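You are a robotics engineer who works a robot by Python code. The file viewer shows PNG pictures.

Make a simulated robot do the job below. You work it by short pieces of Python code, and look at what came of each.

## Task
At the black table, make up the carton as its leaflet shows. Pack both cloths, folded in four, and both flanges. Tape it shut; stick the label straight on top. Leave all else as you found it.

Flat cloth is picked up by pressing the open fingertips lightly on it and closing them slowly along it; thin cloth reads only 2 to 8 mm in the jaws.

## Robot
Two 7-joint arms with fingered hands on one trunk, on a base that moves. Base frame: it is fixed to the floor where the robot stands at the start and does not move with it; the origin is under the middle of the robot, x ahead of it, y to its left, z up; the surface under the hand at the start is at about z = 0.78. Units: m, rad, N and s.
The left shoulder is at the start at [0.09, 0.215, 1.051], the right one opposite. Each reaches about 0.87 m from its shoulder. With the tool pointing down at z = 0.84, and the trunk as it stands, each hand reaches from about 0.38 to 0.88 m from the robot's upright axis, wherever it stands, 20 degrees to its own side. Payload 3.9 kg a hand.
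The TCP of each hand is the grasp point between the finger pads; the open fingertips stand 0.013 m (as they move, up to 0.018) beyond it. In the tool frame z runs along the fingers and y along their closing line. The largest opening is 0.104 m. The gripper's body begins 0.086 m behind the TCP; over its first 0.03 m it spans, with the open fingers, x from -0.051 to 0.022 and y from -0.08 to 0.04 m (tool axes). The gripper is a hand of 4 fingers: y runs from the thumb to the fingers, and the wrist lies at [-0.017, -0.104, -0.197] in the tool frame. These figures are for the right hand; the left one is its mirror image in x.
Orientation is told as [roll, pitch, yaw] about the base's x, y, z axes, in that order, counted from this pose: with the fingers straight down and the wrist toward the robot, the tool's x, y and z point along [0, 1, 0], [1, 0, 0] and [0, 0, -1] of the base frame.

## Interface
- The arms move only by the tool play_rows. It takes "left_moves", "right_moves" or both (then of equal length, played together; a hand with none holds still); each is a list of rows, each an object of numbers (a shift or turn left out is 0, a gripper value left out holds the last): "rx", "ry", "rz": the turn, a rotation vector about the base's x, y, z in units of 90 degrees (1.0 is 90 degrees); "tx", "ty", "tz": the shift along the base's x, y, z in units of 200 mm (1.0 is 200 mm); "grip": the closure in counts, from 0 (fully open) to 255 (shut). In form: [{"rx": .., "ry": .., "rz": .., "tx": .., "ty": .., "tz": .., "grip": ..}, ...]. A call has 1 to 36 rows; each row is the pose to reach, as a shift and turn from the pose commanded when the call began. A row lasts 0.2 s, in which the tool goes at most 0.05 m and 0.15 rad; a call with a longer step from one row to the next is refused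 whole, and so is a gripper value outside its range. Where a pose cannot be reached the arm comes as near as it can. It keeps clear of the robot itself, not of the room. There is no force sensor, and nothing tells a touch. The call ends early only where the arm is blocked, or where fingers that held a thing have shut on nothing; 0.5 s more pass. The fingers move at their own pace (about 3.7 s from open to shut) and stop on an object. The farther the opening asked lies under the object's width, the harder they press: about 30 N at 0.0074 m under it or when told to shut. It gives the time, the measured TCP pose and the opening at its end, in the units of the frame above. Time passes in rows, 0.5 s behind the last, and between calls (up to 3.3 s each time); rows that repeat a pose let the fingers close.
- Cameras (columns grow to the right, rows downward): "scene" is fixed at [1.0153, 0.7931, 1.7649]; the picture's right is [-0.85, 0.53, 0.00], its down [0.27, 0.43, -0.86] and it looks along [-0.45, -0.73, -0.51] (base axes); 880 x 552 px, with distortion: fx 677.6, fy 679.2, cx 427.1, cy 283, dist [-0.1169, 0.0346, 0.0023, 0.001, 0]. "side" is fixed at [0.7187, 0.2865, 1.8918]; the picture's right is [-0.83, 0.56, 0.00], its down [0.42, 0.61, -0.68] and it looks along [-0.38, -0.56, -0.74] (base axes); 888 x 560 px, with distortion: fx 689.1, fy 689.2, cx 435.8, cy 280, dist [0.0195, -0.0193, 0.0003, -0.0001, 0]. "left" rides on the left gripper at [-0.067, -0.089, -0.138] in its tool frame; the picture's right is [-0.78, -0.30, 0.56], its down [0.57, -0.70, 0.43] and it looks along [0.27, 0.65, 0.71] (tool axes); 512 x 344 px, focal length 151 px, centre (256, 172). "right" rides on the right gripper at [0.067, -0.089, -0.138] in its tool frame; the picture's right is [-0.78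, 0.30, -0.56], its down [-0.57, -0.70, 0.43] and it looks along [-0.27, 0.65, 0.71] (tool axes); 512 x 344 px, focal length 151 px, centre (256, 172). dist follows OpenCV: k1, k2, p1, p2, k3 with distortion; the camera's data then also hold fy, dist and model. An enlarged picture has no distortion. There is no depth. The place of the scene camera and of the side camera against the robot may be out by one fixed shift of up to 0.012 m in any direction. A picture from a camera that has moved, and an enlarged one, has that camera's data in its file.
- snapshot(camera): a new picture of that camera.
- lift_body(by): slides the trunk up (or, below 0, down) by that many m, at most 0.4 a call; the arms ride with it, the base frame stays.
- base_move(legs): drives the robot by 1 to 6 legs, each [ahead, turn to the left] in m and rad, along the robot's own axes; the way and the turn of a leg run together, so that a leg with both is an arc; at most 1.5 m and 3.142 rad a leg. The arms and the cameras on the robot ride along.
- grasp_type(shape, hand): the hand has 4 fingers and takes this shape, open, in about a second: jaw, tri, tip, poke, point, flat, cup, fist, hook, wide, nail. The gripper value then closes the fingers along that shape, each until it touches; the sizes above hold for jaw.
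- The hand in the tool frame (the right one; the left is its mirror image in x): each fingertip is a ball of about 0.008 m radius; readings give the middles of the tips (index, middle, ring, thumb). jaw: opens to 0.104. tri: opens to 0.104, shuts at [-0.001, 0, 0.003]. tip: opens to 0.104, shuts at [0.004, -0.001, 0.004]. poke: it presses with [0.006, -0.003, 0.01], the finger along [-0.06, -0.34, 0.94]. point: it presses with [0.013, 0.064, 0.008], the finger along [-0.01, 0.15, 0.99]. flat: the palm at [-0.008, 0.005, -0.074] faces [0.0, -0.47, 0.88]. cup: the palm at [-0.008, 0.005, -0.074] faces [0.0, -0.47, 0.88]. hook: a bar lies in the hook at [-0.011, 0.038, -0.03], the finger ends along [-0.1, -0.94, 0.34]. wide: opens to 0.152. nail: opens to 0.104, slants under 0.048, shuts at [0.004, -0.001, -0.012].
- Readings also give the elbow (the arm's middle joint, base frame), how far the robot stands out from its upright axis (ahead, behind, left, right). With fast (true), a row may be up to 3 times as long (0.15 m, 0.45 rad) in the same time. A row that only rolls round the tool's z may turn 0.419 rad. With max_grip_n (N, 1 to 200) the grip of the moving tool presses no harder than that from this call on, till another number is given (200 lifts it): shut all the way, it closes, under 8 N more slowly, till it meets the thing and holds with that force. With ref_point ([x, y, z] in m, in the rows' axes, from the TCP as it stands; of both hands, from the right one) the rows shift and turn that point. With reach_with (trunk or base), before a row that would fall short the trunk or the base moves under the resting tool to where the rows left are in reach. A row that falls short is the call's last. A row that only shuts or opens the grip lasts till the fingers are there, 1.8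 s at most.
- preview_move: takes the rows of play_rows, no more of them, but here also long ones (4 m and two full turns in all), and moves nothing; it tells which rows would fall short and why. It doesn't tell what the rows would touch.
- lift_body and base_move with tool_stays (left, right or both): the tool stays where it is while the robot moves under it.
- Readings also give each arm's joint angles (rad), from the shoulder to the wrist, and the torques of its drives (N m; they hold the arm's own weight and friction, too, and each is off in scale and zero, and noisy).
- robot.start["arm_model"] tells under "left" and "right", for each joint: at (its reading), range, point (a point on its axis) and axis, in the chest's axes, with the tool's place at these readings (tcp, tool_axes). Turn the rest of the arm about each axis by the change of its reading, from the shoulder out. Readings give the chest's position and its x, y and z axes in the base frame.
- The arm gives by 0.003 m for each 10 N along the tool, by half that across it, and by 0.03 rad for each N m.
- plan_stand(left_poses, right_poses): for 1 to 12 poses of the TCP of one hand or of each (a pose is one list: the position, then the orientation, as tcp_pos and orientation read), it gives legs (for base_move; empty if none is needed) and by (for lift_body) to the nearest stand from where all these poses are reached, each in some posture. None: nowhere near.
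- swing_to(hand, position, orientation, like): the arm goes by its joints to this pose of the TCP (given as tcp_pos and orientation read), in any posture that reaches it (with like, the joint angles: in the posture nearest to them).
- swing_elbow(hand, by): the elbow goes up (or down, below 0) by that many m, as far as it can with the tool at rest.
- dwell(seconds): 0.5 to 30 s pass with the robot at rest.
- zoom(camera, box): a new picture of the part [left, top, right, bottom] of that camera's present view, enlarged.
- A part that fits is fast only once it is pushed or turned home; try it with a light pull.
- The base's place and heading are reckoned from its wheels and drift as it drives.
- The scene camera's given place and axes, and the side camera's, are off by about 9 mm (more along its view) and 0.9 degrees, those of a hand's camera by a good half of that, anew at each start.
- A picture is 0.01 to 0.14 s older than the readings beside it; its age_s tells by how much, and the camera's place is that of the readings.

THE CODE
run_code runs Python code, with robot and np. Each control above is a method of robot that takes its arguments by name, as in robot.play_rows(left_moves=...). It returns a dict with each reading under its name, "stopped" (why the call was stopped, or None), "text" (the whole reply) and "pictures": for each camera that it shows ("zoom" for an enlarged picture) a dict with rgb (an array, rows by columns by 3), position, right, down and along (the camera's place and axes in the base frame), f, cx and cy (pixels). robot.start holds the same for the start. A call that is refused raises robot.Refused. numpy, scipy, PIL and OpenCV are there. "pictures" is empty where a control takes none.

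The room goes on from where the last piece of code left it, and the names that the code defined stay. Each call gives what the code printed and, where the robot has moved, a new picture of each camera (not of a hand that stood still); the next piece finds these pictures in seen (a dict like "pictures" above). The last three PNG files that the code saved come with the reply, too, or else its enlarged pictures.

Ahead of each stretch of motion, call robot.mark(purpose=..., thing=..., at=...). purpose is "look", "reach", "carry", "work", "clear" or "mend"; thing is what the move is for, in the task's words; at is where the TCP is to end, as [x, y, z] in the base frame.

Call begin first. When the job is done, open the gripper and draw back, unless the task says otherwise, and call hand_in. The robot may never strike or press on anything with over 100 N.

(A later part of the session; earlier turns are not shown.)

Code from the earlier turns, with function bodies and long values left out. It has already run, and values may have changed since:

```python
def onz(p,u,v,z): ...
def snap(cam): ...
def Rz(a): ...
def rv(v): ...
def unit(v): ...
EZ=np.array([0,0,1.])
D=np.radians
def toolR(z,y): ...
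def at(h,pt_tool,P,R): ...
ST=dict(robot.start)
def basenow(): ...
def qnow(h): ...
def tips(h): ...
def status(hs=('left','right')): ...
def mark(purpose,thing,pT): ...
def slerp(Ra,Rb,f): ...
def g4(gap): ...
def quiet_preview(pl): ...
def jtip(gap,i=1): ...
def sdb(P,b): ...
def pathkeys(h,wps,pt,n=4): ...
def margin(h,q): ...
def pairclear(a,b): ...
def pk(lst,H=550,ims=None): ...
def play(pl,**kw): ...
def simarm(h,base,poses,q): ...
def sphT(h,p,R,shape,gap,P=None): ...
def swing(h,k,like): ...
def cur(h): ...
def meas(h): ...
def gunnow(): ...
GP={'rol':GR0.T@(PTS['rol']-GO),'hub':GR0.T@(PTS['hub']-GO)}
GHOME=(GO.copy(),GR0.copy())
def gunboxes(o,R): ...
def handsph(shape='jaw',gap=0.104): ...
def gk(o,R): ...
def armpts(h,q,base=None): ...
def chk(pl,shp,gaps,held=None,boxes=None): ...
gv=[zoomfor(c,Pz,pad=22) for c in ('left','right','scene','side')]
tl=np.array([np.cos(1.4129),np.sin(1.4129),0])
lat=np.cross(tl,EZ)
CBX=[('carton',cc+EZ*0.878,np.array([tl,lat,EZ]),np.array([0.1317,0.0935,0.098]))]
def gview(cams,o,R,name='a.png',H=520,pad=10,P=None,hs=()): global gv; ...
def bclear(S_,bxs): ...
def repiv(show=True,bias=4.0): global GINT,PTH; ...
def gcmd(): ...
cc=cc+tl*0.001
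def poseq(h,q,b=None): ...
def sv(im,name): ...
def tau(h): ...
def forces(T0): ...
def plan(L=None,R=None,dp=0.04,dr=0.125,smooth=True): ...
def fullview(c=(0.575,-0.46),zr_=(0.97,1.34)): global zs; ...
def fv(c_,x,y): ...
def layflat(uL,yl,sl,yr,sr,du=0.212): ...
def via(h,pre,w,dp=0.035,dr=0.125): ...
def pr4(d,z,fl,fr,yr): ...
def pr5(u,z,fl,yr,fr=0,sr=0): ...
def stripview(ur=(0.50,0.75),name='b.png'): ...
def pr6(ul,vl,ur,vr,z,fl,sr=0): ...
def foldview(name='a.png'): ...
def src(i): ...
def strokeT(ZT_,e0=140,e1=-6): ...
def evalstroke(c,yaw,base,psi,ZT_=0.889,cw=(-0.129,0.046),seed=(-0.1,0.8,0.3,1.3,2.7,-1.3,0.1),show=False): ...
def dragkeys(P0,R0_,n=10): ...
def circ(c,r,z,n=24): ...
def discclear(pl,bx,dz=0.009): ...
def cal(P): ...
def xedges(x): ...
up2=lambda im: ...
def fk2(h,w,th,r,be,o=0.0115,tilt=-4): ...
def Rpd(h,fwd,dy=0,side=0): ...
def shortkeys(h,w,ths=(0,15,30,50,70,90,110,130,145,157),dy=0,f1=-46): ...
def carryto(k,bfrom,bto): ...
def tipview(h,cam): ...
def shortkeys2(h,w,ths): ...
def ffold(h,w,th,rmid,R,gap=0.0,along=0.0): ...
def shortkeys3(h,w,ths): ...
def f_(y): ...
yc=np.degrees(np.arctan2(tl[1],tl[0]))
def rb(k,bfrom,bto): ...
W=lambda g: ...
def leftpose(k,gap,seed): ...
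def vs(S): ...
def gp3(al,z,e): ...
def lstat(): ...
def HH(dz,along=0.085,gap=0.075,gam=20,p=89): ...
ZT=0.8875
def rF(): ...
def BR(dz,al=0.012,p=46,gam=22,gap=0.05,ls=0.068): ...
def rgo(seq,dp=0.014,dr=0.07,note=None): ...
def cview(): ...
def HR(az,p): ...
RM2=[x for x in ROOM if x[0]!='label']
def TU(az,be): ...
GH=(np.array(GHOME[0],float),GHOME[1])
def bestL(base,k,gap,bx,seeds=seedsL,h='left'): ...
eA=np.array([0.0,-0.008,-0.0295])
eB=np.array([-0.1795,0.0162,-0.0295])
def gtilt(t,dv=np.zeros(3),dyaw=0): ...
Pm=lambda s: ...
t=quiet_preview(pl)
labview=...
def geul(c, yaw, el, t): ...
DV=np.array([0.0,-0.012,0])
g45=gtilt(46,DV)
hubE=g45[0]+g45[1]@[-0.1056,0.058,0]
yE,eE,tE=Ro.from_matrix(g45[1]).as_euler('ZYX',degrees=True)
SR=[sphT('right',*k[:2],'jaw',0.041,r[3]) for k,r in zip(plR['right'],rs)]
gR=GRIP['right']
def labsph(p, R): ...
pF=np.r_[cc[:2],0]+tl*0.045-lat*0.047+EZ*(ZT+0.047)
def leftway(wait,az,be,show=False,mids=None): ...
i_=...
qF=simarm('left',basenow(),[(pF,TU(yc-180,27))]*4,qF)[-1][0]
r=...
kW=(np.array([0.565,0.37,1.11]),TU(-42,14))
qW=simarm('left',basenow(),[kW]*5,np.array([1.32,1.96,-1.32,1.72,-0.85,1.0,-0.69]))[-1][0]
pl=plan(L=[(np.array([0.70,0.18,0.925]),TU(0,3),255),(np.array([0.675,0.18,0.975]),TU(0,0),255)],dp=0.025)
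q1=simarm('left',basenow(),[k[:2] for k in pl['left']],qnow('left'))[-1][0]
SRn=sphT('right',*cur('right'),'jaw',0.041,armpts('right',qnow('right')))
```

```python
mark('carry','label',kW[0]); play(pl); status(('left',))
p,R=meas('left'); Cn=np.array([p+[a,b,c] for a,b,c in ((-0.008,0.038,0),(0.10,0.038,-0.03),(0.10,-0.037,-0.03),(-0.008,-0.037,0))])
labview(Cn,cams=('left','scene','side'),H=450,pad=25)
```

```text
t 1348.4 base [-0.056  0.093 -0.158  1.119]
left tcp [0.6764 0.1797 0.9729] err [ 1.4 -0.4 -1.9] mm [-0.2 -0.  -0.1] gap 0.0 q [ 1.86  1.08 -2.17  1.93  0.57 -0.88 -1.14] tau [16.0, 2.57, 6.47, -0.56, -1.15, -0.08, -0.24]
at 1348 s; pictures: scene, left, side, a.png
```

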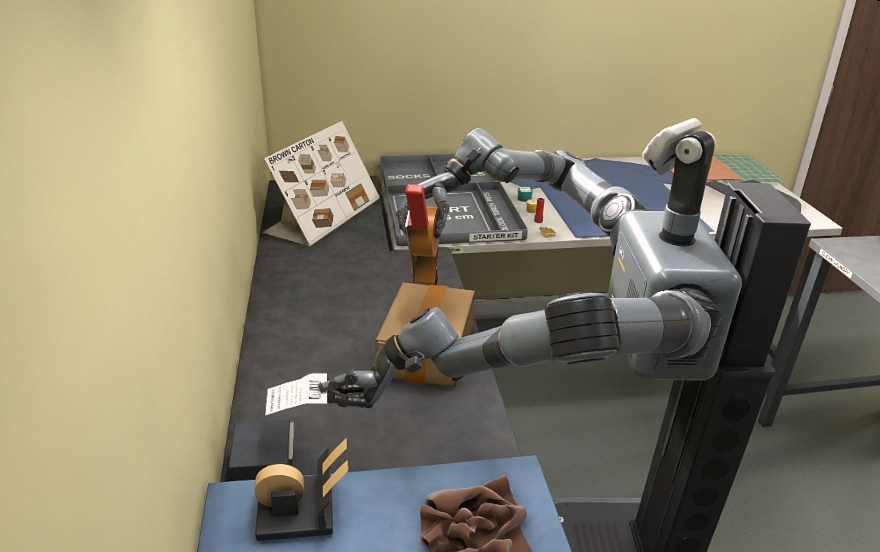

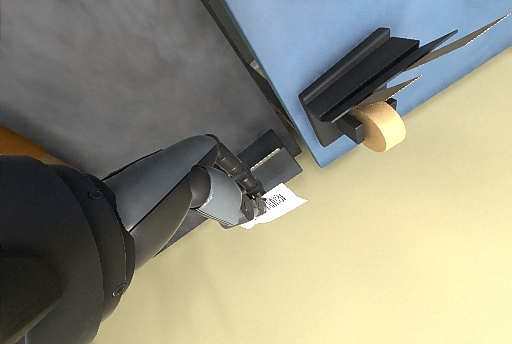

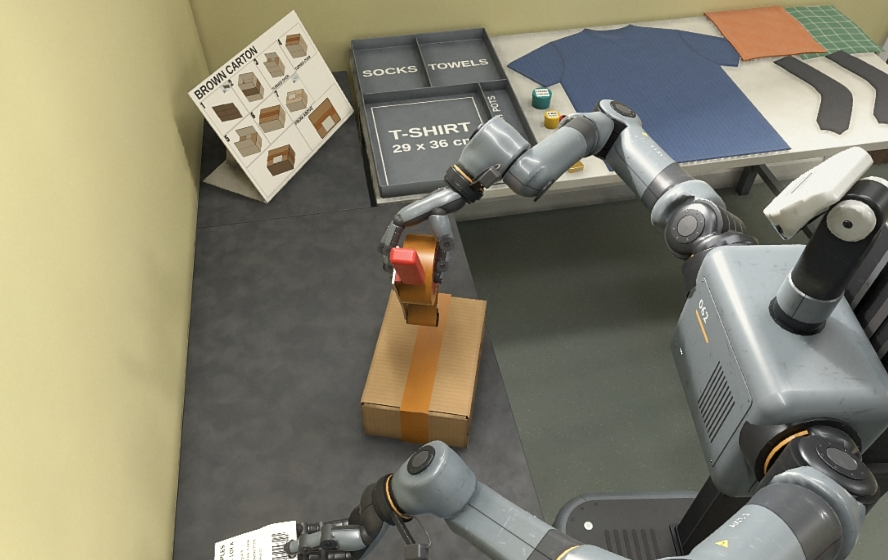

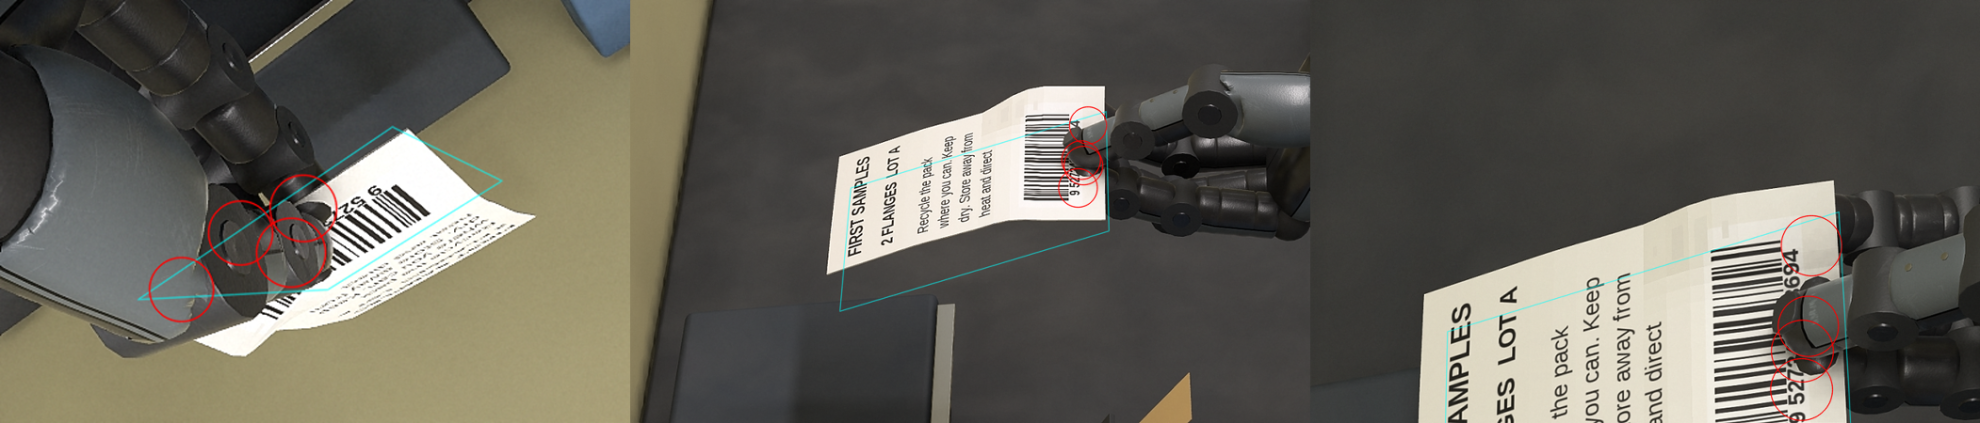

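```python
r=swing('left',kW,qW); print(r['stopped']); status(('left',))
p,R=meas('left'); Cn=np.array([p+R@x for x in ((0.038,0,-0.008),(0.038,0.012,0.104),(-0.037,0.012,0.104),(-0.037,0,-0.008))])
labview(Cn,cams=('left','scene','side'),H=450,pad=25)
```

```text
Traceback (most recent call last):
  File "code650", line 1, in <module>
    r=swing('left',kW,qW); print(r['stopped']); status(('left',))
  File "code136", line 9, in swing
    guard(); r=upd(robot.swing_to(hand=h,position=[float(v) for v in toB(k[0])],orientation=[float(v) for v in R2rpy(Rz(-G['th'])@k[1])],like=[float(v) for v in like])); sync([h]); return r
                   ~~~~~~~~~~~~~~^^^^^^^^^^^^^^^^^^^^^^^^^^^^^^^^^^^^^^^^^^^^^^^^^^^^^^^^^^^^^^^^^^^^^^^^^^^^^^^^^^^^^^^^^^^^^^^^^^^^^^^^^^^^^^^^^^^^^^^^^^^^^^^^^^^^^^
Refused: it found no way there; nothing moved
at 1348 s; pictures: scene, side
```

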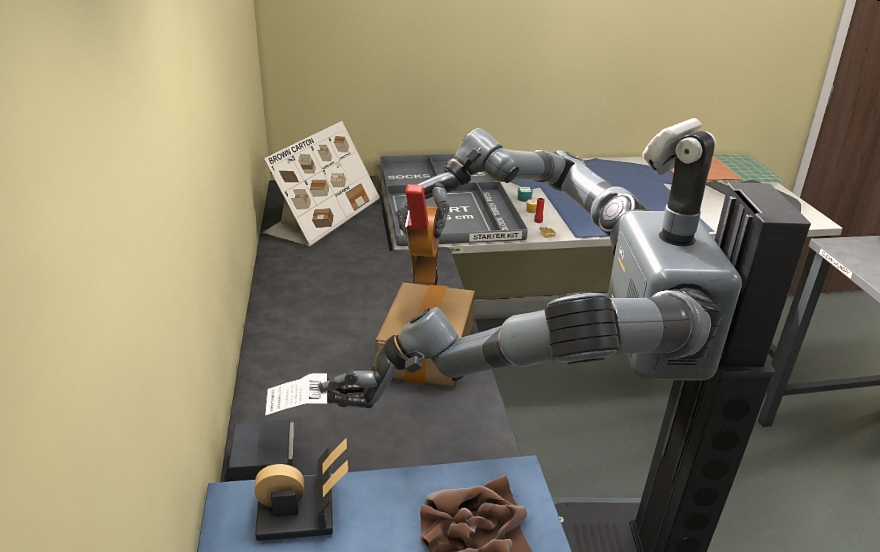

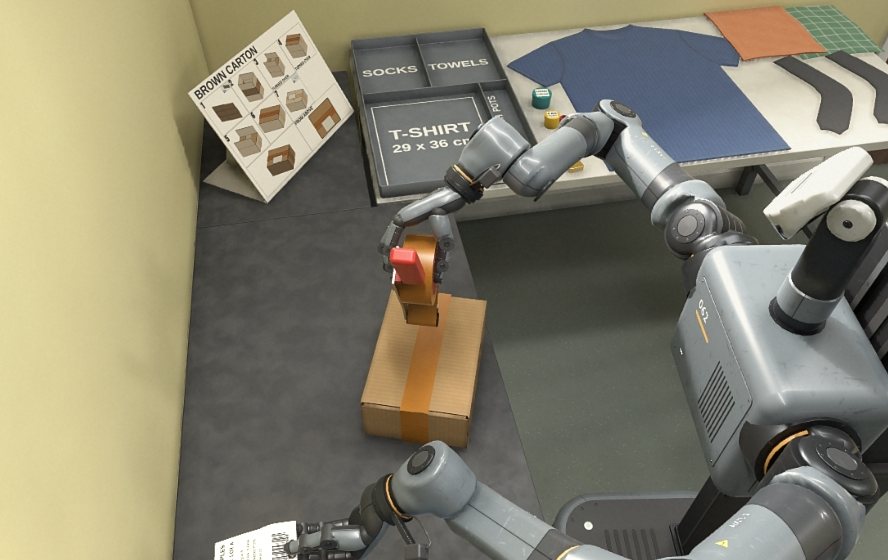

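```python
q1=qnow('left')
def jrows(h,q1,q2,n,g):
    ks=[poseq(h,q1+(q2-q1)*f)+(g,) for f in np.linspace(0,1,n+1)[1:]]
    return ks
for qW_ in (qW,):
    ks=jrows('left',q1,qW_,12,255); a=cur('left')[0]; d=unit(ks[-1][0]-a)
    print('dev',max(np.linalg.norm(np.cross(k[0]-a,d)) for k in ks))
    pl=plan(L=ks,dp=0.04,dr=0.125); print(len(pl['left']))
    rs=simarm('left',basenow(),[k[:2] for k in pl['left']],q1)
    for k,r in zip(pl['left'],rs): print(np.round(k[0],3),np.round(r[0],2),'%.4f'%r[1])
    print(quiet_preview(pl)[:500])
    pl2=plan(L=ks+[(np.array([0.52,0.28,1.10]),TU(-100,25),255)],dp=0.04,dr=0.125); print(len(pl2['left']),quiet_preview(pl2)[:500])
```

```text
dev 0.1274902222163544
13
[0.68  0.175 0.984] [ 1.8   1.13 -2.09  1.94  0.53 -0.84 -1.17] 0.0000
[0.69  0.166 1.002] [ 1.74  1.18 -2.    1.92  0.45 -0.74 -1.16] 0.0000
[0.695 0.159 1.024] [ 1.68  1.24 -1.92  1.91  0.38 -0.62 -1.15] 0.0000
[0.696 0.156 1.05 ] [ 1.63  1.31 -1.84  1.9   0.31 -0.48 -1.15] 0.0000
[0.693 0.158 1.079] [ 1.58  1.38 -1.76  1.9   0.24 -0.33 -1.15] 0.0000
[0.684 0.167 1.108] [ 1.55  1.47 -1.7   1.9   0.2  -0.15 -1.18] 0.0000
[0.667 0.188 1.13 ] [ 1.67  1.58 -1.83  1.91  0.21  0.05 -1.25] 0.0000
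[0.646 0.216 1.139] [ 1.96  1.67 -2.15  1.89  0.04  0.25 -1.16] 0.0000
[0.625 0.249 1.137] [ 2.1   1.75 -2.26  1.83 -0.27  0.45 -0.96] 0.0000
[0.607 0.282 1.13 ] [ 2.12  1.84 -2.22  1.79 -0.54  0.63 -0.81] 0.0000
[0.59  0.317 1.121] [ 2.09  1.91 -2.13  1.76 -0.74  0.8  -0.7 ] 0.0000
[0.573 0.352 1.113] [ 2.05  1.98 -2.03  1.75 -0.89  0.95 -0.64] 0.0000
[0.565 0.37  1.11 ] [ 1.99  2.   -1.95  1.74 -0.95  1.02 -0.62] 0.0000
every row is in reach
left fingertips at the last pose, as now bent (base frame): [[0.67, 0.113, 1.105], [0.653, 0.107, 1.103], [0.636, 0.1, 1.11], [0.664, 0.109, 1.116]]
22 every row is in reach
left fingertips at the last pose, as now bent (base frame): [[0.59, 0.041, 1.094], [0.576, 0.052, 1.092], [0.561, 0.062, 1.099], [0.583, 0.043, 1.104]]
at 1348 s; pictures: scene, side
```

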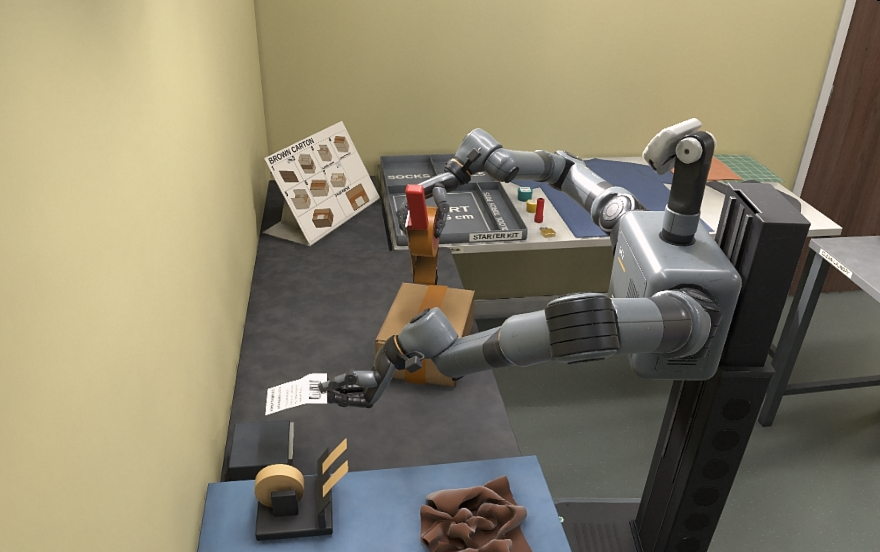

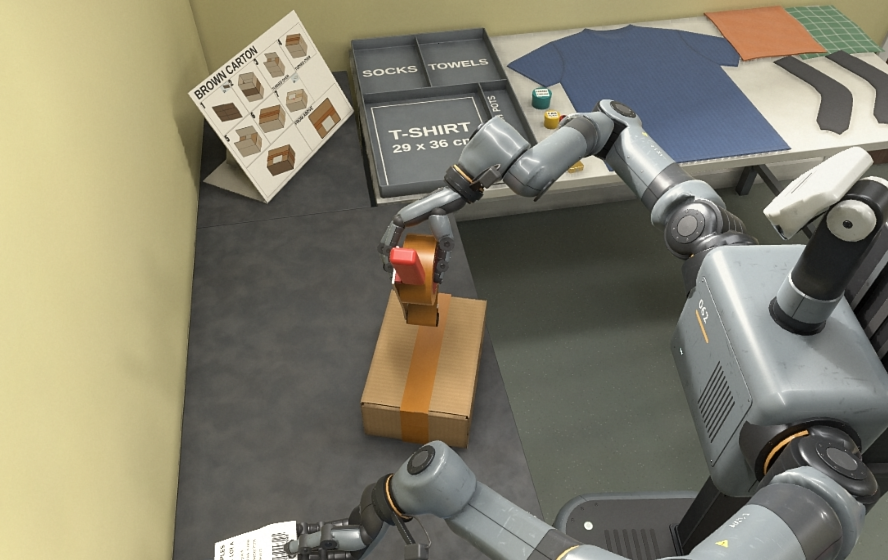

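```python
plL=plan(L=jrows('left',qnow('left'),qW,12,255),dp=0.032,dr=0.1)['left']
WR=[gk(*geul(np.array([0.455,-0.15,1.11]),-92,52,89)),gk(*geul(np.array([0.48,-0.09,1.08]),-62,34,83)),gk(*geul(np.array([0.52,0.02,1.01]),-24,13,69)),gk(*geul(hubE+[-0.003,-0.015,0.08],yE-4,eE+2,tE+6)),gk(g45[0]+[0,0,0.016],g45[1])]
plR=plan(R=pathkeys('right',[w+(gR,) for w in WR],np.zeros(3)),dp=0.033,dr=0.11)['right']
pl={'left':list(plL)+[plL[-1]]*(len(plR)-len(plL)),'right':plR}
chk(pl,{'left':'jaw','right':'jaw'},{'left':0.0,'right':0.041},held='right',boxes=RM2+[CBX])
t=quiet_preview(pl); print(t[:60],len(plL),len(plR))
if t.startswith('every'):
    mark('carry','tape gun',plR[-1][0]); print(play(pl)); status()
    repiv(); gview(('scene','side','right'),*gunnow(),name='a.png',H=450,hs=('right',))
```

```text
Traceback (most recent call last):
  File "code652", line 5, in <module>
    chk(pl,{'left':'jaw','right':'jaw'},{'left':0.0,'right':0.041},held='right',boxes=RM2+[CBX])
    ~~~^^^^^^^^^^^^^^^^^^^^^^^^^^^^^^^^^^^^^^^^^^^^^^^^^^^^^^^^^^^^^^^^^^^^^^^^^^^^^^^^^^^^^^^^^
  File "code293", line 8, in chk
    print(h,'n',n,'ik %.4f'%max(r[1] for r in rs),'m %.2f'%min(margin(h,r[0]) for r in rs),np.round(rs[-1][0],1),'box',sorted([(round((sdb(s[0],b_)-s[1]).min()*1000),i,b_[0]) for i,s in enumerate(S[h]) for b_ in boxes])[:4])
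                                                                                                                                       ~~~^^^^^^^^^
  File "code77", line 38, in sdb
    q=np.abs((P-b[1])@b[2].T)-b[3]; return np.linalg.norm(np.maximum(q,0),axis=-1)+np.minimum(q.max(-1),0)
                ~^^^
IndexError: list index out of range
at 1348 s; pictures: none, as the robot has not moved
```

```python
chk(pl,{'left':'jaw','right':'jaw'},{'left':0.0,'right':0.041},held='right',boxes=RM2+list(CBX))
t=quiet_preview(pl); print(t[:60],len(plL),len(plR))
if t.startswith('every'):
    mark('carry','tape gun',plR[-1][0]); print(play(pl)); status()
    repiv(); gview(('scene','side','right'),*gunnow(),name='a.png',H=450,hs=('right',))
```

```text
left n 27 ik 0.0001 m 0.29 [ 1.6  2.  -1.6  1.8 -0.9  1.  -0.6] box [(90, 0, 'disp'), (95, 1, 'disp'), (99, 2, 'disp'), (103, 3, 'disp')]
right n 27 ik 0.0000 m 0.24 [ 1.6  0.2 -1.6  1.5  1.1 -1.2 -0.5] box [(24, 26, 'table'), (40, 25, 'table'), (66, 26, 'blue'), (68, 25, 'blue')]
arms [259, 265, 262, 259, 261, 257, 253, 245, 241, 243, 247, 253, 261, 270, 281, 280, 268, 259, 245, 226, 210, 199, 185, 177, 172, 166, 167]
gun-other [220, 216, 208, 198, 193, 191, 192, 200, 212, 220, 232, 246, 261, 275, 291, 300, 289, 275, 262, 249, 239, 234, 232, 234, 243, 262, 271]
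gun-box [(16, 26, 'table'), (31, 25, 'table'), (47, 16, 'carton')]
every row is in reach
left fingertips at the last pose, as n 16 27
True
t 1355.1 base [-0.056  0.094 -0.158  1.118]
left tcp [0.5658 0.3694 1.1084] err [ 0.8 -0.7 -1.3] mm [ 0.1 -0.2 -0.1] gap 0.0 q [ 2.    2.   -1.97  1.74 -0.95  1.   -0.62] tau [9.51, -4.03, 8.4, -0.22, 0.9, -0.16, -0.25]
right tcp [0.53   0.1166 0.8367] err [-0.7  0.3 -1.3] mm [-0.  0. -0.] gap 0.0413 q [ 1.43  0.23 -1.47  1.44  0.98 -1.35 -0.53] tau [19.38, 3.89, 11.35, 0.79, -1.71, -0.12, -0.04]
pivot 10.4 iou 0.85 elev -166.9
at 1355 s; pictures: scene, right, left, side, a.png
```

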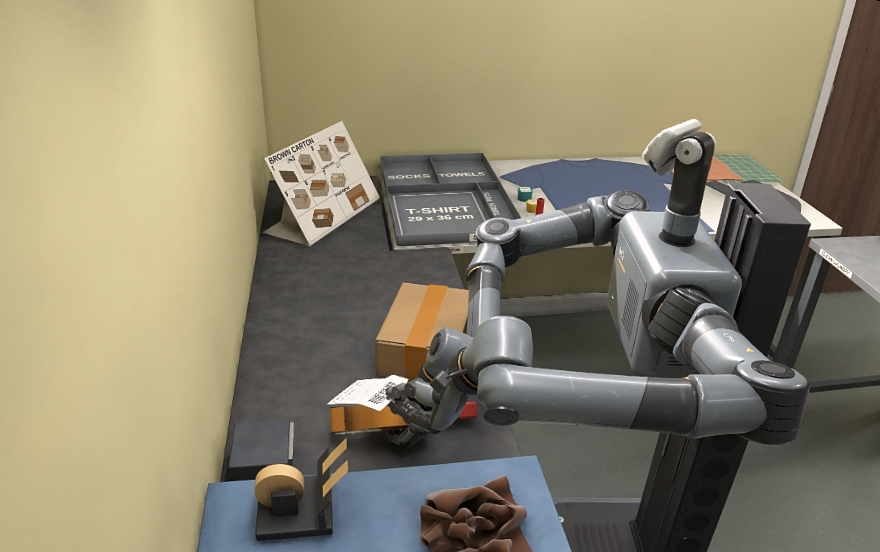

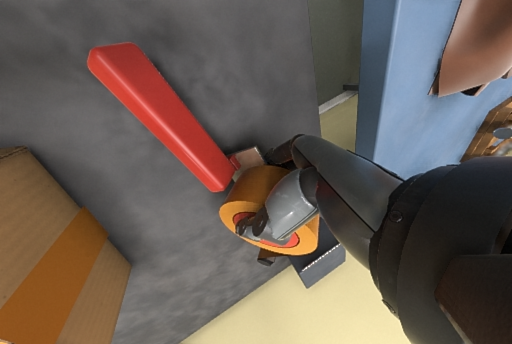

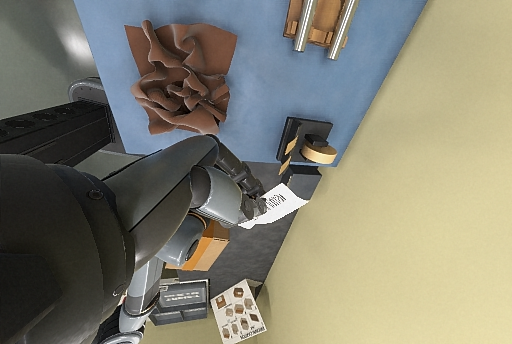

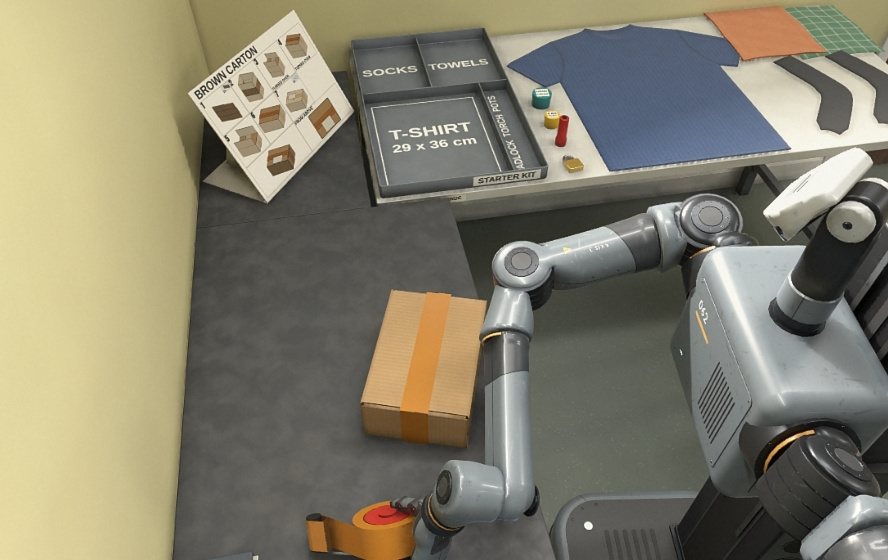

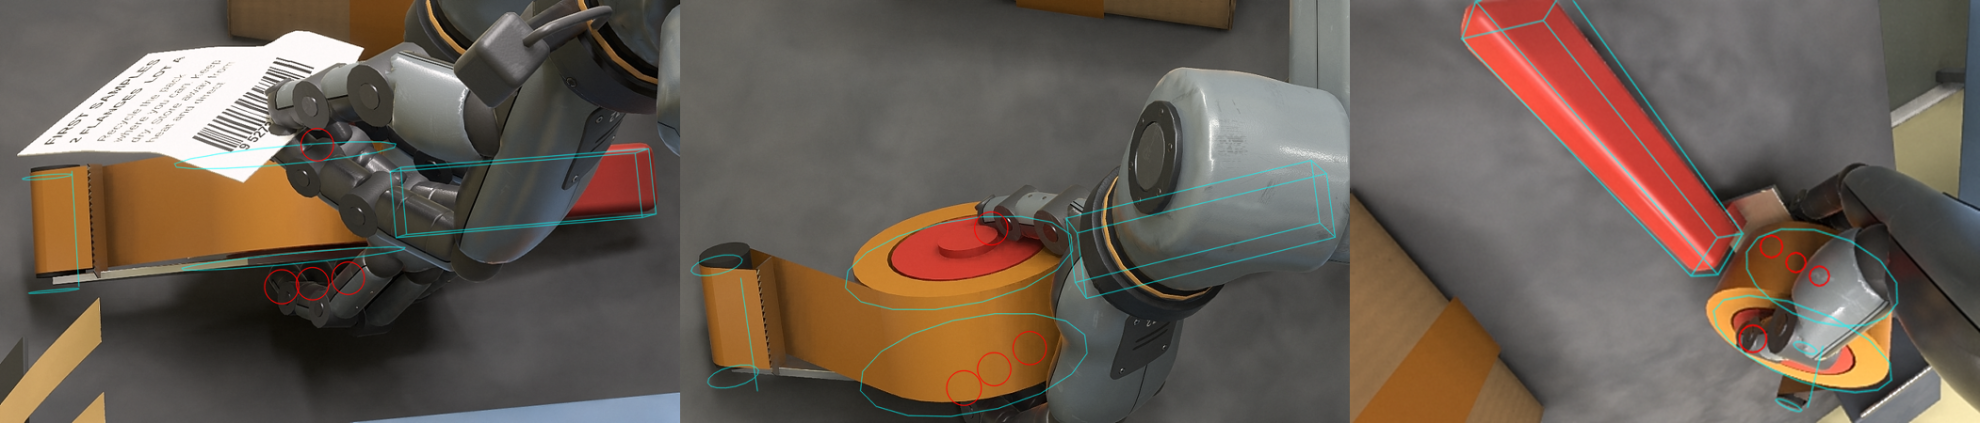

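```python
def gunsd(P,o,R):
    Q=(P-o)@R
    dr_=np.linalg.norm(Q[:,:2]-[-0.1056,0.058],axis=1)-0.053; dz=np.abs(Q[:,2]-0.001)-0.0265
    roll=np.where((dr_>0)&(dz>0),np.hypot(dr_,dz),np.maximum(dr_,dz))
    hd=sdb(P,gunboxes(o,R)[0]); pl_=sdb(P,('p',o+R@[-0.12,0.042,-0.028],R.T,np.array([0.06,0.028,0.0015])))
    return np.minimum(np.minimum(roll,hd),pl_)
k0=gk(*g45); ax_=unit(GH[1]@(eA-eB)); side=np.cross(EZ,ax_*[1,1,0]); side=unit(side)
f0=k0[0]+k0[1]@jtip(0.052)   # middle fingertip
def relk(dv,dz,dt,gap,du=0):
    R=rv(ax_*D(dt))@k0[1]; return at('right',jtip(gap),f0+side*dv+EZ*dz+ax_*du,R)+(g4(gap),)
def simrel(W,show=True):
    t=46.
    for w in W:
        k=relk(*w); S=sphT('right',k[0],k[1],'jaw',w[3],simarm('right',basenow(),[k[:2]]*2,qnow('right'))[-1][3])
        th=np.array([n.startswith('t') for n in S[2]]); ot=~th
        # gun falls till it meets a finger
        while t>0 and (gunsd(S[0],*gtilt(t-1,DV))-S[1])[ot].min()>-0.002: t-=1
        d=gunsd(S[0],*gtilt(t,DV))-S[1]
        if show: print(w,'t',t,'fing %d %s'%(d[ot].min()*1000,np.array(S[2])[ot][d[ot].argmin()]),'thumb %d'%(d[th].min()*1000),bclear(S,[b for b in RM2 if b[0]=='table']),bclear(S,[b for b in RM2 if b[0]!='table']))
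print(set(handsph('jaw',0.05)[1]))
simrel([(0,0,0,0.052),(0,0.001,0,0.07),(0.005,0.002,0,0.09),(0.02,0.005,2,0.10),(0.04,0.008,5,0.10),(0.06,0.012,9,0.10),(0.075,0.016,13,0.10),(0.085,0.025,16,0.10),(0.09,0.045,18,0.10),(0.088,0.07,19,0.10),(0.08,0.11,20,0.10)])
```

```text
{'palm', 'f1', 'base', 'th', 'rod', 'cam', 'f0', 'f2'}
(0, 0, 0, 0.052) t 43.0 fing -1 f0 thumb -3 (4, 'table', 'f0') (64, 'blue', 'f2')
(0, 0.001, 0, 0.07) t 43.0 fing -2 f0 thumb 15 (5, 'table', 'f0') (68, 'blue', 'f2')
(0.005, 0.002, 0, 0.09) t 43.0 fing -2 f0 thumb 26 (6, 'table', 'f0') (67, 'blue', 'f2')
(0.02, 0.005, 2, 0.1) t 40.0 fing 0 f2 thumb 32 (9, 'table', 'f0') (57, 'blue', 'f2')
(0.04, 0.008, 5, 0.1) t 31.0 fing -1 f2 thumb 31 (11, 'table', 'f0') (40, 'blue', 'f2')
(0.06, 0.012, 9, 0.1) t 24.0 fing -1 f1 thumb 26 (15, 'table', 'f0') (23, 'blue', 'f2')
(0.075, 0.016, 13, 0.1) t 15.0 fing -1 f0 thumb 25 (18, 'table', 'f0') (13, 'blue', 'f2')
(0.085, 0.025, 16, 0.1) t 0.0 fing 2 f0 thumb 34 (27, 'table', 'f0') (10, 'blue', 'f1')
(0.09, 0.045, 18, 0.1) t 0.0 fing 7 f0 thumb 50 (46, 'table', 'f0') (16, 'blue', 'f1')
(0.088, 0.07, 19, 0.1) t 0.0 fing 18 f0 thumb 74 (71, 'table', 'f0') (30, 'blue', 'f2')
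(0.08, 0.11, 20, 0.1) t 0.0 fing 54 f0 thumb 112 (111, 'table', 'f0') (58, 'blue', 'f0')
at 1355 s; pictures: none, as the robot has not moved
```

```python
k0=gk(*g45); gp_=ST['right_finger_gap']
rows=[(k0[0]+[0,0,z],k0[1],gR) for z in (0.010,0.005,0.0025)]
def relk(dv,dz,dt,gap,du=0):
    R=rv(ax_*D(dt))@k0[1]; return at('right',jtip(gap+0.007*max(0,(0.1-gap)/0.059)),f0+side*dv+EZ*dz+ax_*du,R)+(g4(gap),)
f0=k0[0]+k0[1]@jtip(0.048)
seq=[(0,0.0025,0,0.041),(0,0.003,0,0.0465),(0,0.003,0,0.052),(0.001,0.003,0,0.0575),(0.002,0.003,0,0.063),(0.005,0.004,0,0.0685),(0.009,0.004,1,0.074),(0.014,0.005,1.5,0.0795),(0.02,0.006,2,0.085),(0.027,0.007,3,0.0905),(0.035,0.008,4.5,0.096),(0.043,0.009,6,0.1),(0.05,0.011,7.5,0.1)]
rows+=[relk(*w) for w in seq]
pl={'right':rows}; t=quiet_preview(pl); print(t[:40])
if t.startswith('every'):
    mark('carry','tape gun',rows[-1][0]); TR0=tau('right'); print(play(pl)); forces({'right':TR0}); print(np.round(tips('right'),4))
    gview(('scene','side','right'),*gtilt(27,DV),name='a.png',H=450,hs=('right',))
```

```text
every row is in reach
right fingertips a
True
right F [ 0.8  0.8 -3.4] err [-0.3 -0.5 -1.5] z 0.8443 gap 0.1011
[[0.5212 0.1805 0.8015]
 [0.5414 0.1905 0.8096]
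 [0.5587 0.1993 0.823 ]
 [0.5333 0.0955 0.8802]]
at 1360 s; pictures: scene, right, side, a.png
```

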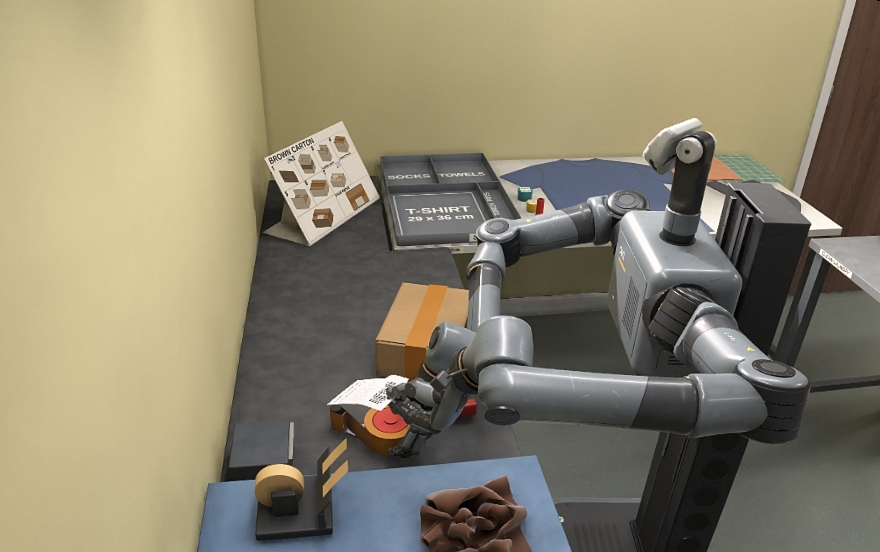

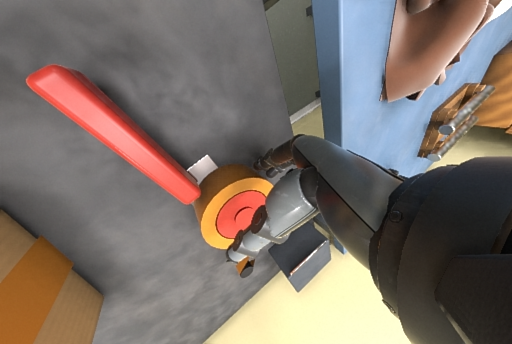

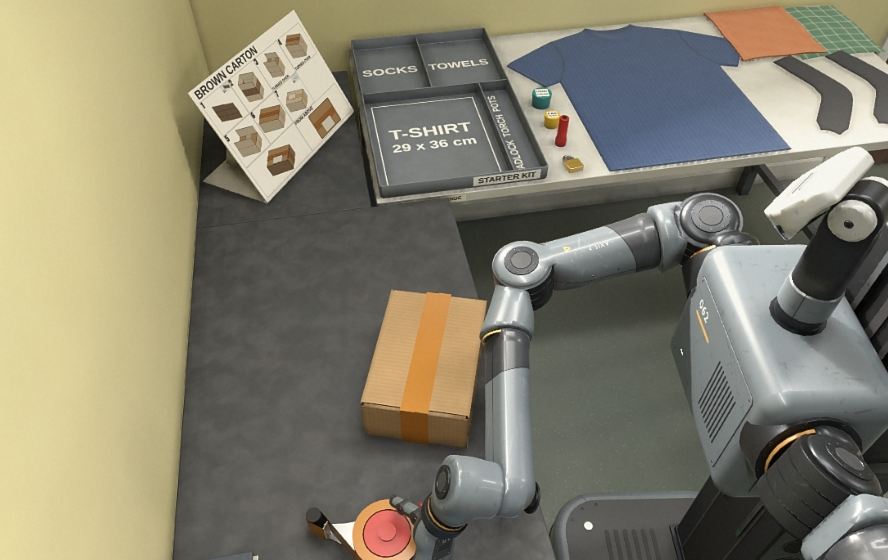

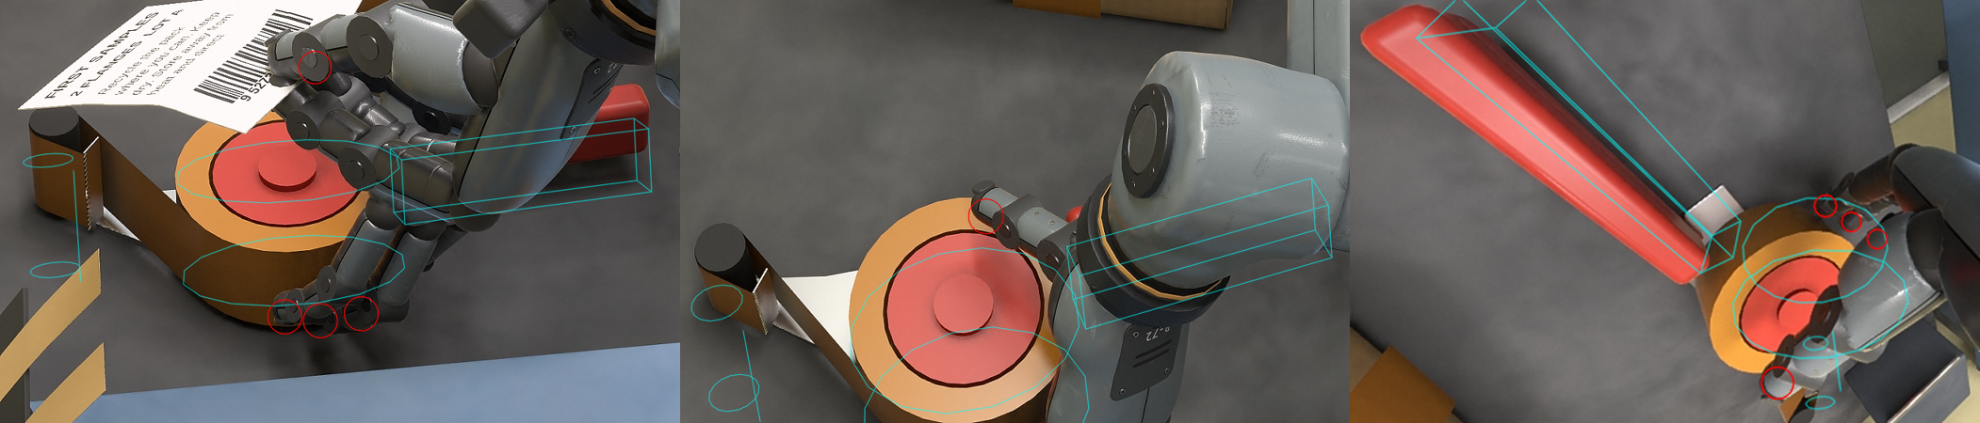

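```python
gview(('scene','side','right'),*GH,name='a.png',H=520,pad=25,hs=('right',))
```

```text
at 1360 s; pictures: a.png
```

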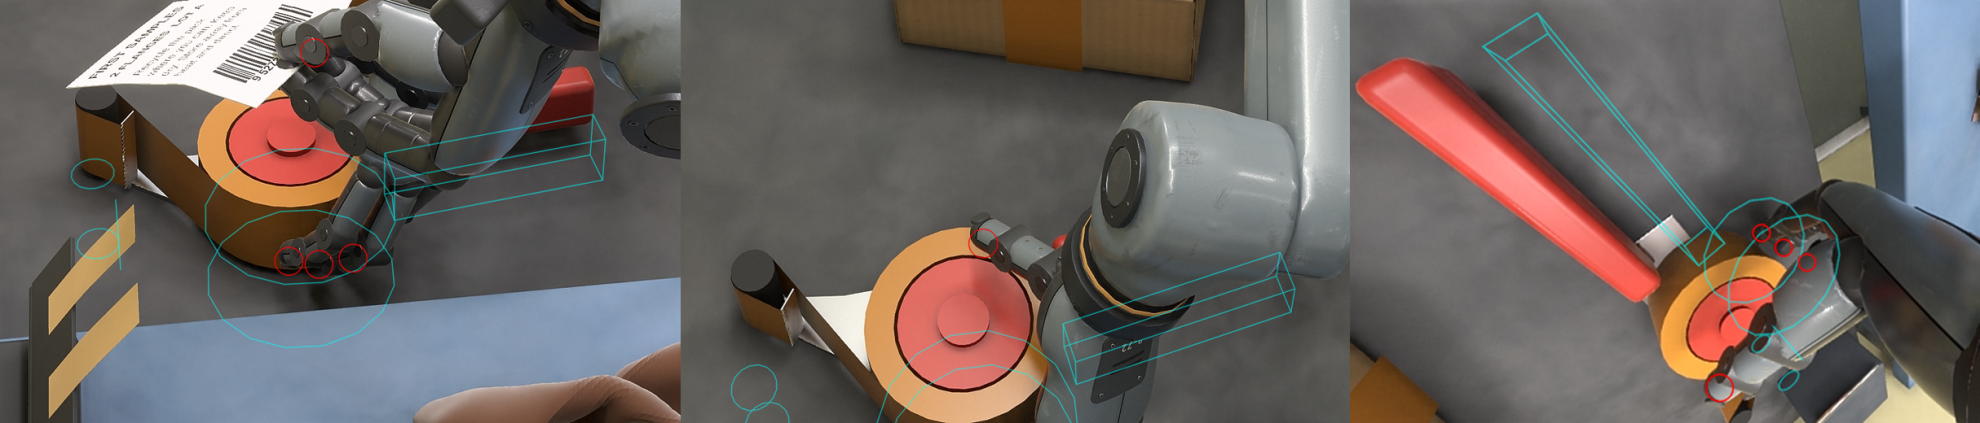

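```python
P_=pk([(96,98,'rol'),(291,135,'hub'),(752,270,'rol'),(963,318,'hub')],423,gv)
for z,u,v,k in P_: print(k,np.round(onz(z,u,v,0.8095+GP[k][2]),4),'home',np.round(GH[0]+GH[1]@GP[k],4))
print(GHOME)
p0=robot.start['pictures'] if 'pictures' in robot.start else None
print(p0.keys() if p0 else robot.start.keys())
im0=[np.asarray(p0[c]['rgb']) for c in ('scene','side')]; im1=[np.asarray(snap(c)['rgb']) for c in ('scene','side')]
from PIL import Image
sv(np.vstack([np.hstack([im0[0],im0[1][:552]]),np.hstack([im1[0],im1[1][:552]])]),'b.png')
```

```text
rol [0.659  0.0696 0.8372] home [0.6629 0.1318 0.8372]
hub [0.549  0.1173 0.8391] home [0.5504 0.1744 0.8391]
rol [0.6582 0.0678 0.8372] home [0.6629 0.1318 0.8372]
hub [0.5481 0.1167 0.8391] home [0.5504 0.1744 0.8391]
(array([0.6628, 0.1315, 0.8095]), array([[ 0.9908, -0.1351,  0.    ],
       [ 0.1351,  0.9908,  0.    ],
       [ 0.    ,  0.    ,  1.    ]]))
dict_keys(['scene', 'right', 'left', 'side'])
at 1360 s; pictures: b.png
```

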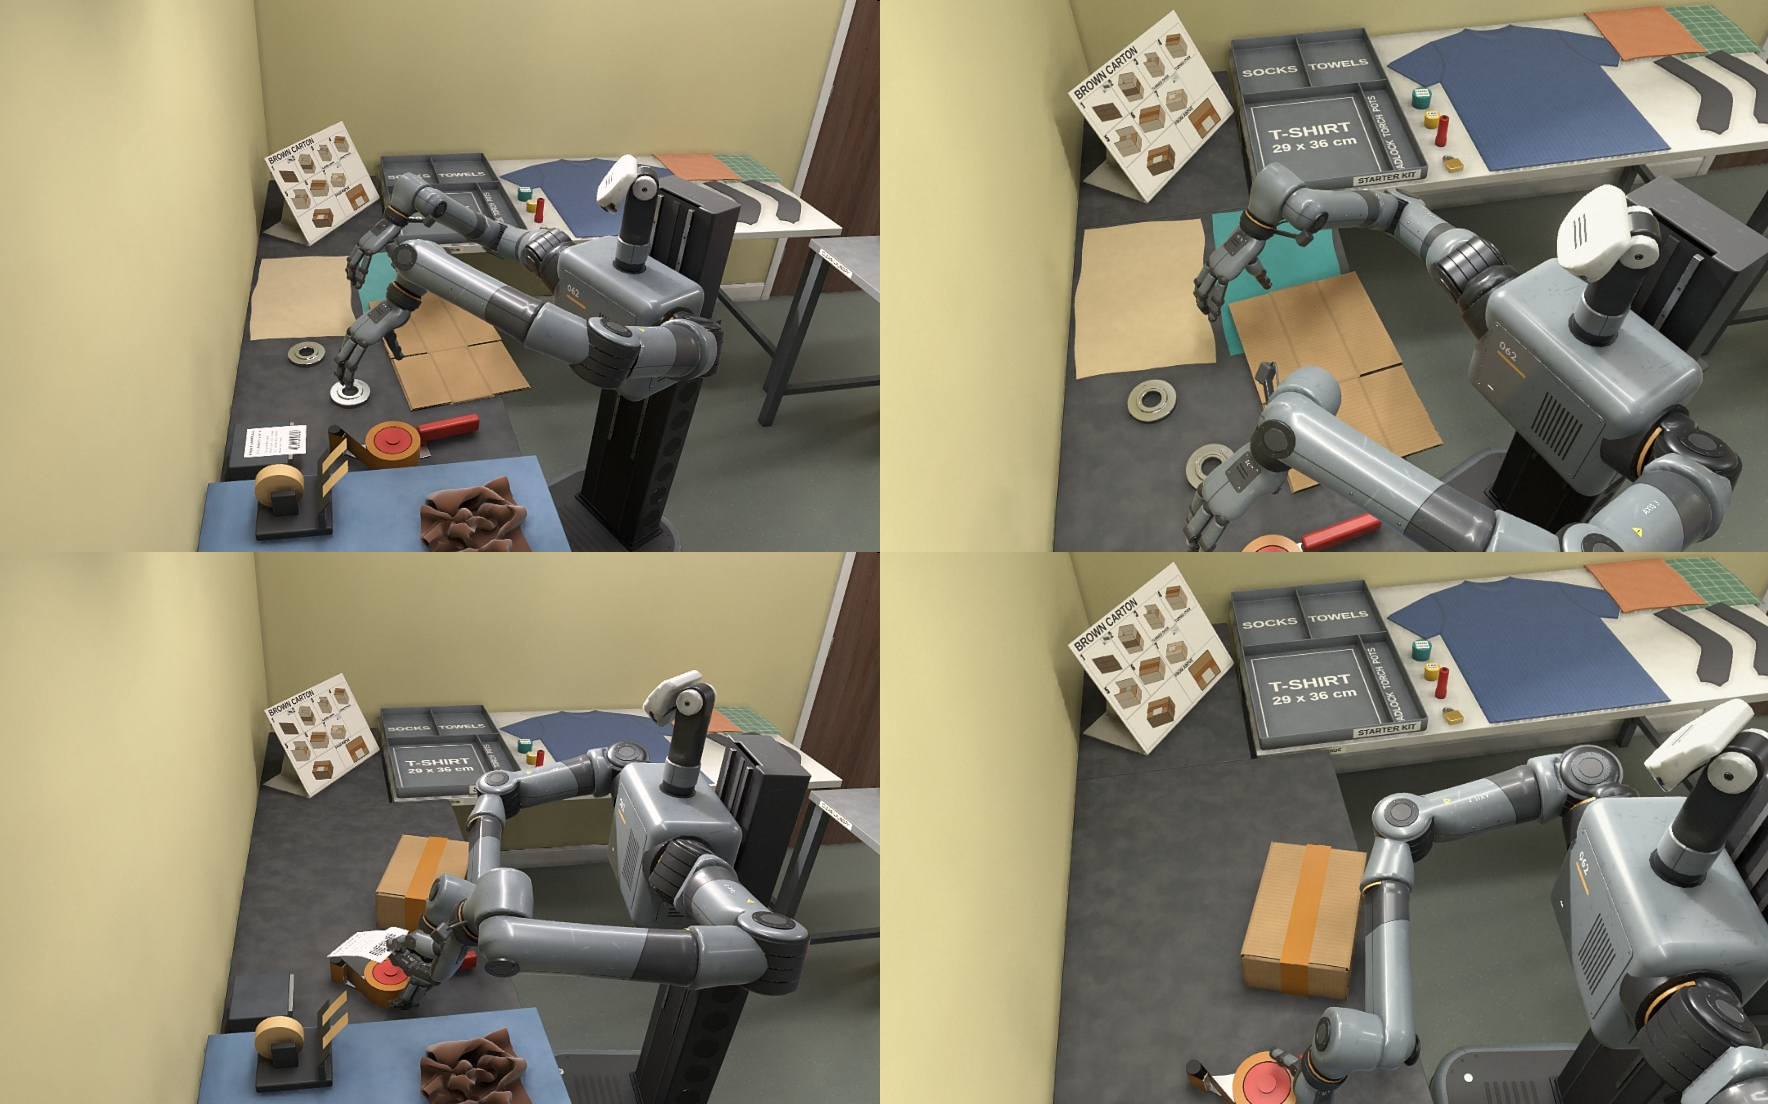

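```python
gN=(np.array([0.6585,0.0685,0.8095]),Rz(D(4.85)))
def hpose(g,x=-0.218,dz=-0.002,lean=18,tilt=0):
    o,R=g; zt=-EZ*np.cos(D(lean))+R[:,0]*np.sin(D(lean)); Rt=rv(R[:,0]*D(-tilt))@toolR(zt,R[:,1]); return o+R@[x,0.026,dz],Rt
kH=hpose(gN,tilt=10); print(np.round(kH[1],2),np.round(cur('right')[1],2))
p0,R0_=cur('right')
W=[(p0+[-0.04,-0.006,0.008],slerp(R0_,kH[1],0.25),g4(0.1)),(np.array([0.452,0.105,0.838]),slerp(R0_,kH[1],0.65),g4(0.088)),(kH[0]+[0,0.006,0.008],kH[1],g4(0.065)),kH+(g4(0.045),)]
pl=plan(R=pathkeys('right',W,np.zeros(3)),dp=0.012,dr=0.07)
rs=simarm('right',basenow(),[k[:2] for k in pl['right']],qnow('right'))
for k,r in zip(pl['right'],rs):
    gp=0.104*(1-k[2]/255); S=sphT('right',k[0],k[1],'jaw',gp,r[3]); d=gunsd(S[0],*gN)-S[1]
    print(np.round(k[0],3),'gap %.3f'%gp,'gun %d %s'%(d.min()*1000,S[2][d.argmin()]),bclear(S,RM2+list(CBX)),'m %.2f'%margin('right',r[0]))
print(quiet_preview(pl)[:50])
gview(('scene','side','right'),*gN,name='a.png',H=520,pad=25,hs=('right',))
```

```text
[[-0.94 -0.08  0.32]
 [-0.13  0.98 -0.14]
 [-0.3  -0.17 -0.94]] [[-0.84 -0.03  0.54]
 [-0.35  0.78 -0.52]
 [-0.41 -0.63 -0.67]]
[0.526 0.143 0.848] gap 0.100 gun 11 f0 (18, 'table', 'f0') m 0.64
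[0.514 0.142 0.851] gap 0.100 gun 16 f1 (23, 'table', 'f0') m 0.68
[0.503 0.14  0.853] gap 0.100 gun 20 f1 (27, 'table', 'f0') m 0.72
[0.491 0.137 0.854] gap 0.100 gun 23 f2 (29, 'table', 'f0') m 0.74
[0.48  0.132 0.852] gap 0.099 gun 23 f2 (30, 'table', 'f0') m 0.77
[0.471 0.125 0.849] gap 0.097 gun 22 f2 (29, 'table', 'f0') m 0.71
[0.463 0.117 0.845] gap 0.094 gun 21 f2 (28, 'table', 'f0') m 0.66
[0.456 0.109 0.841] gap 0.090 gun 20 f2 (27, 'table', 'f0') m 0.61
[0.449 0.101 0.835] gap 0.085 gun 20 f2 (24, 'table', 'f0') m 0.58
[0.444 0.093 0.828] gap 0.079 gun 15 th (20, 'table', 'f0') m 0.55
[0.44  0.086 0.82 ] gap 0.071 gun 15 th (16, 'table', 'f0') m 0.53
[0.439 0.079 0.812] gap 0.059 gun 16 th (12, 'table', 'f0') m 0.53
[0.439 0.076 0.808] gap 0.045 gun 10 f0 (8, 'table', 'f0') m 0.53
every row is in reach
right fingertips at the last
at 1360 s; pictures: scene, side, a.png
```

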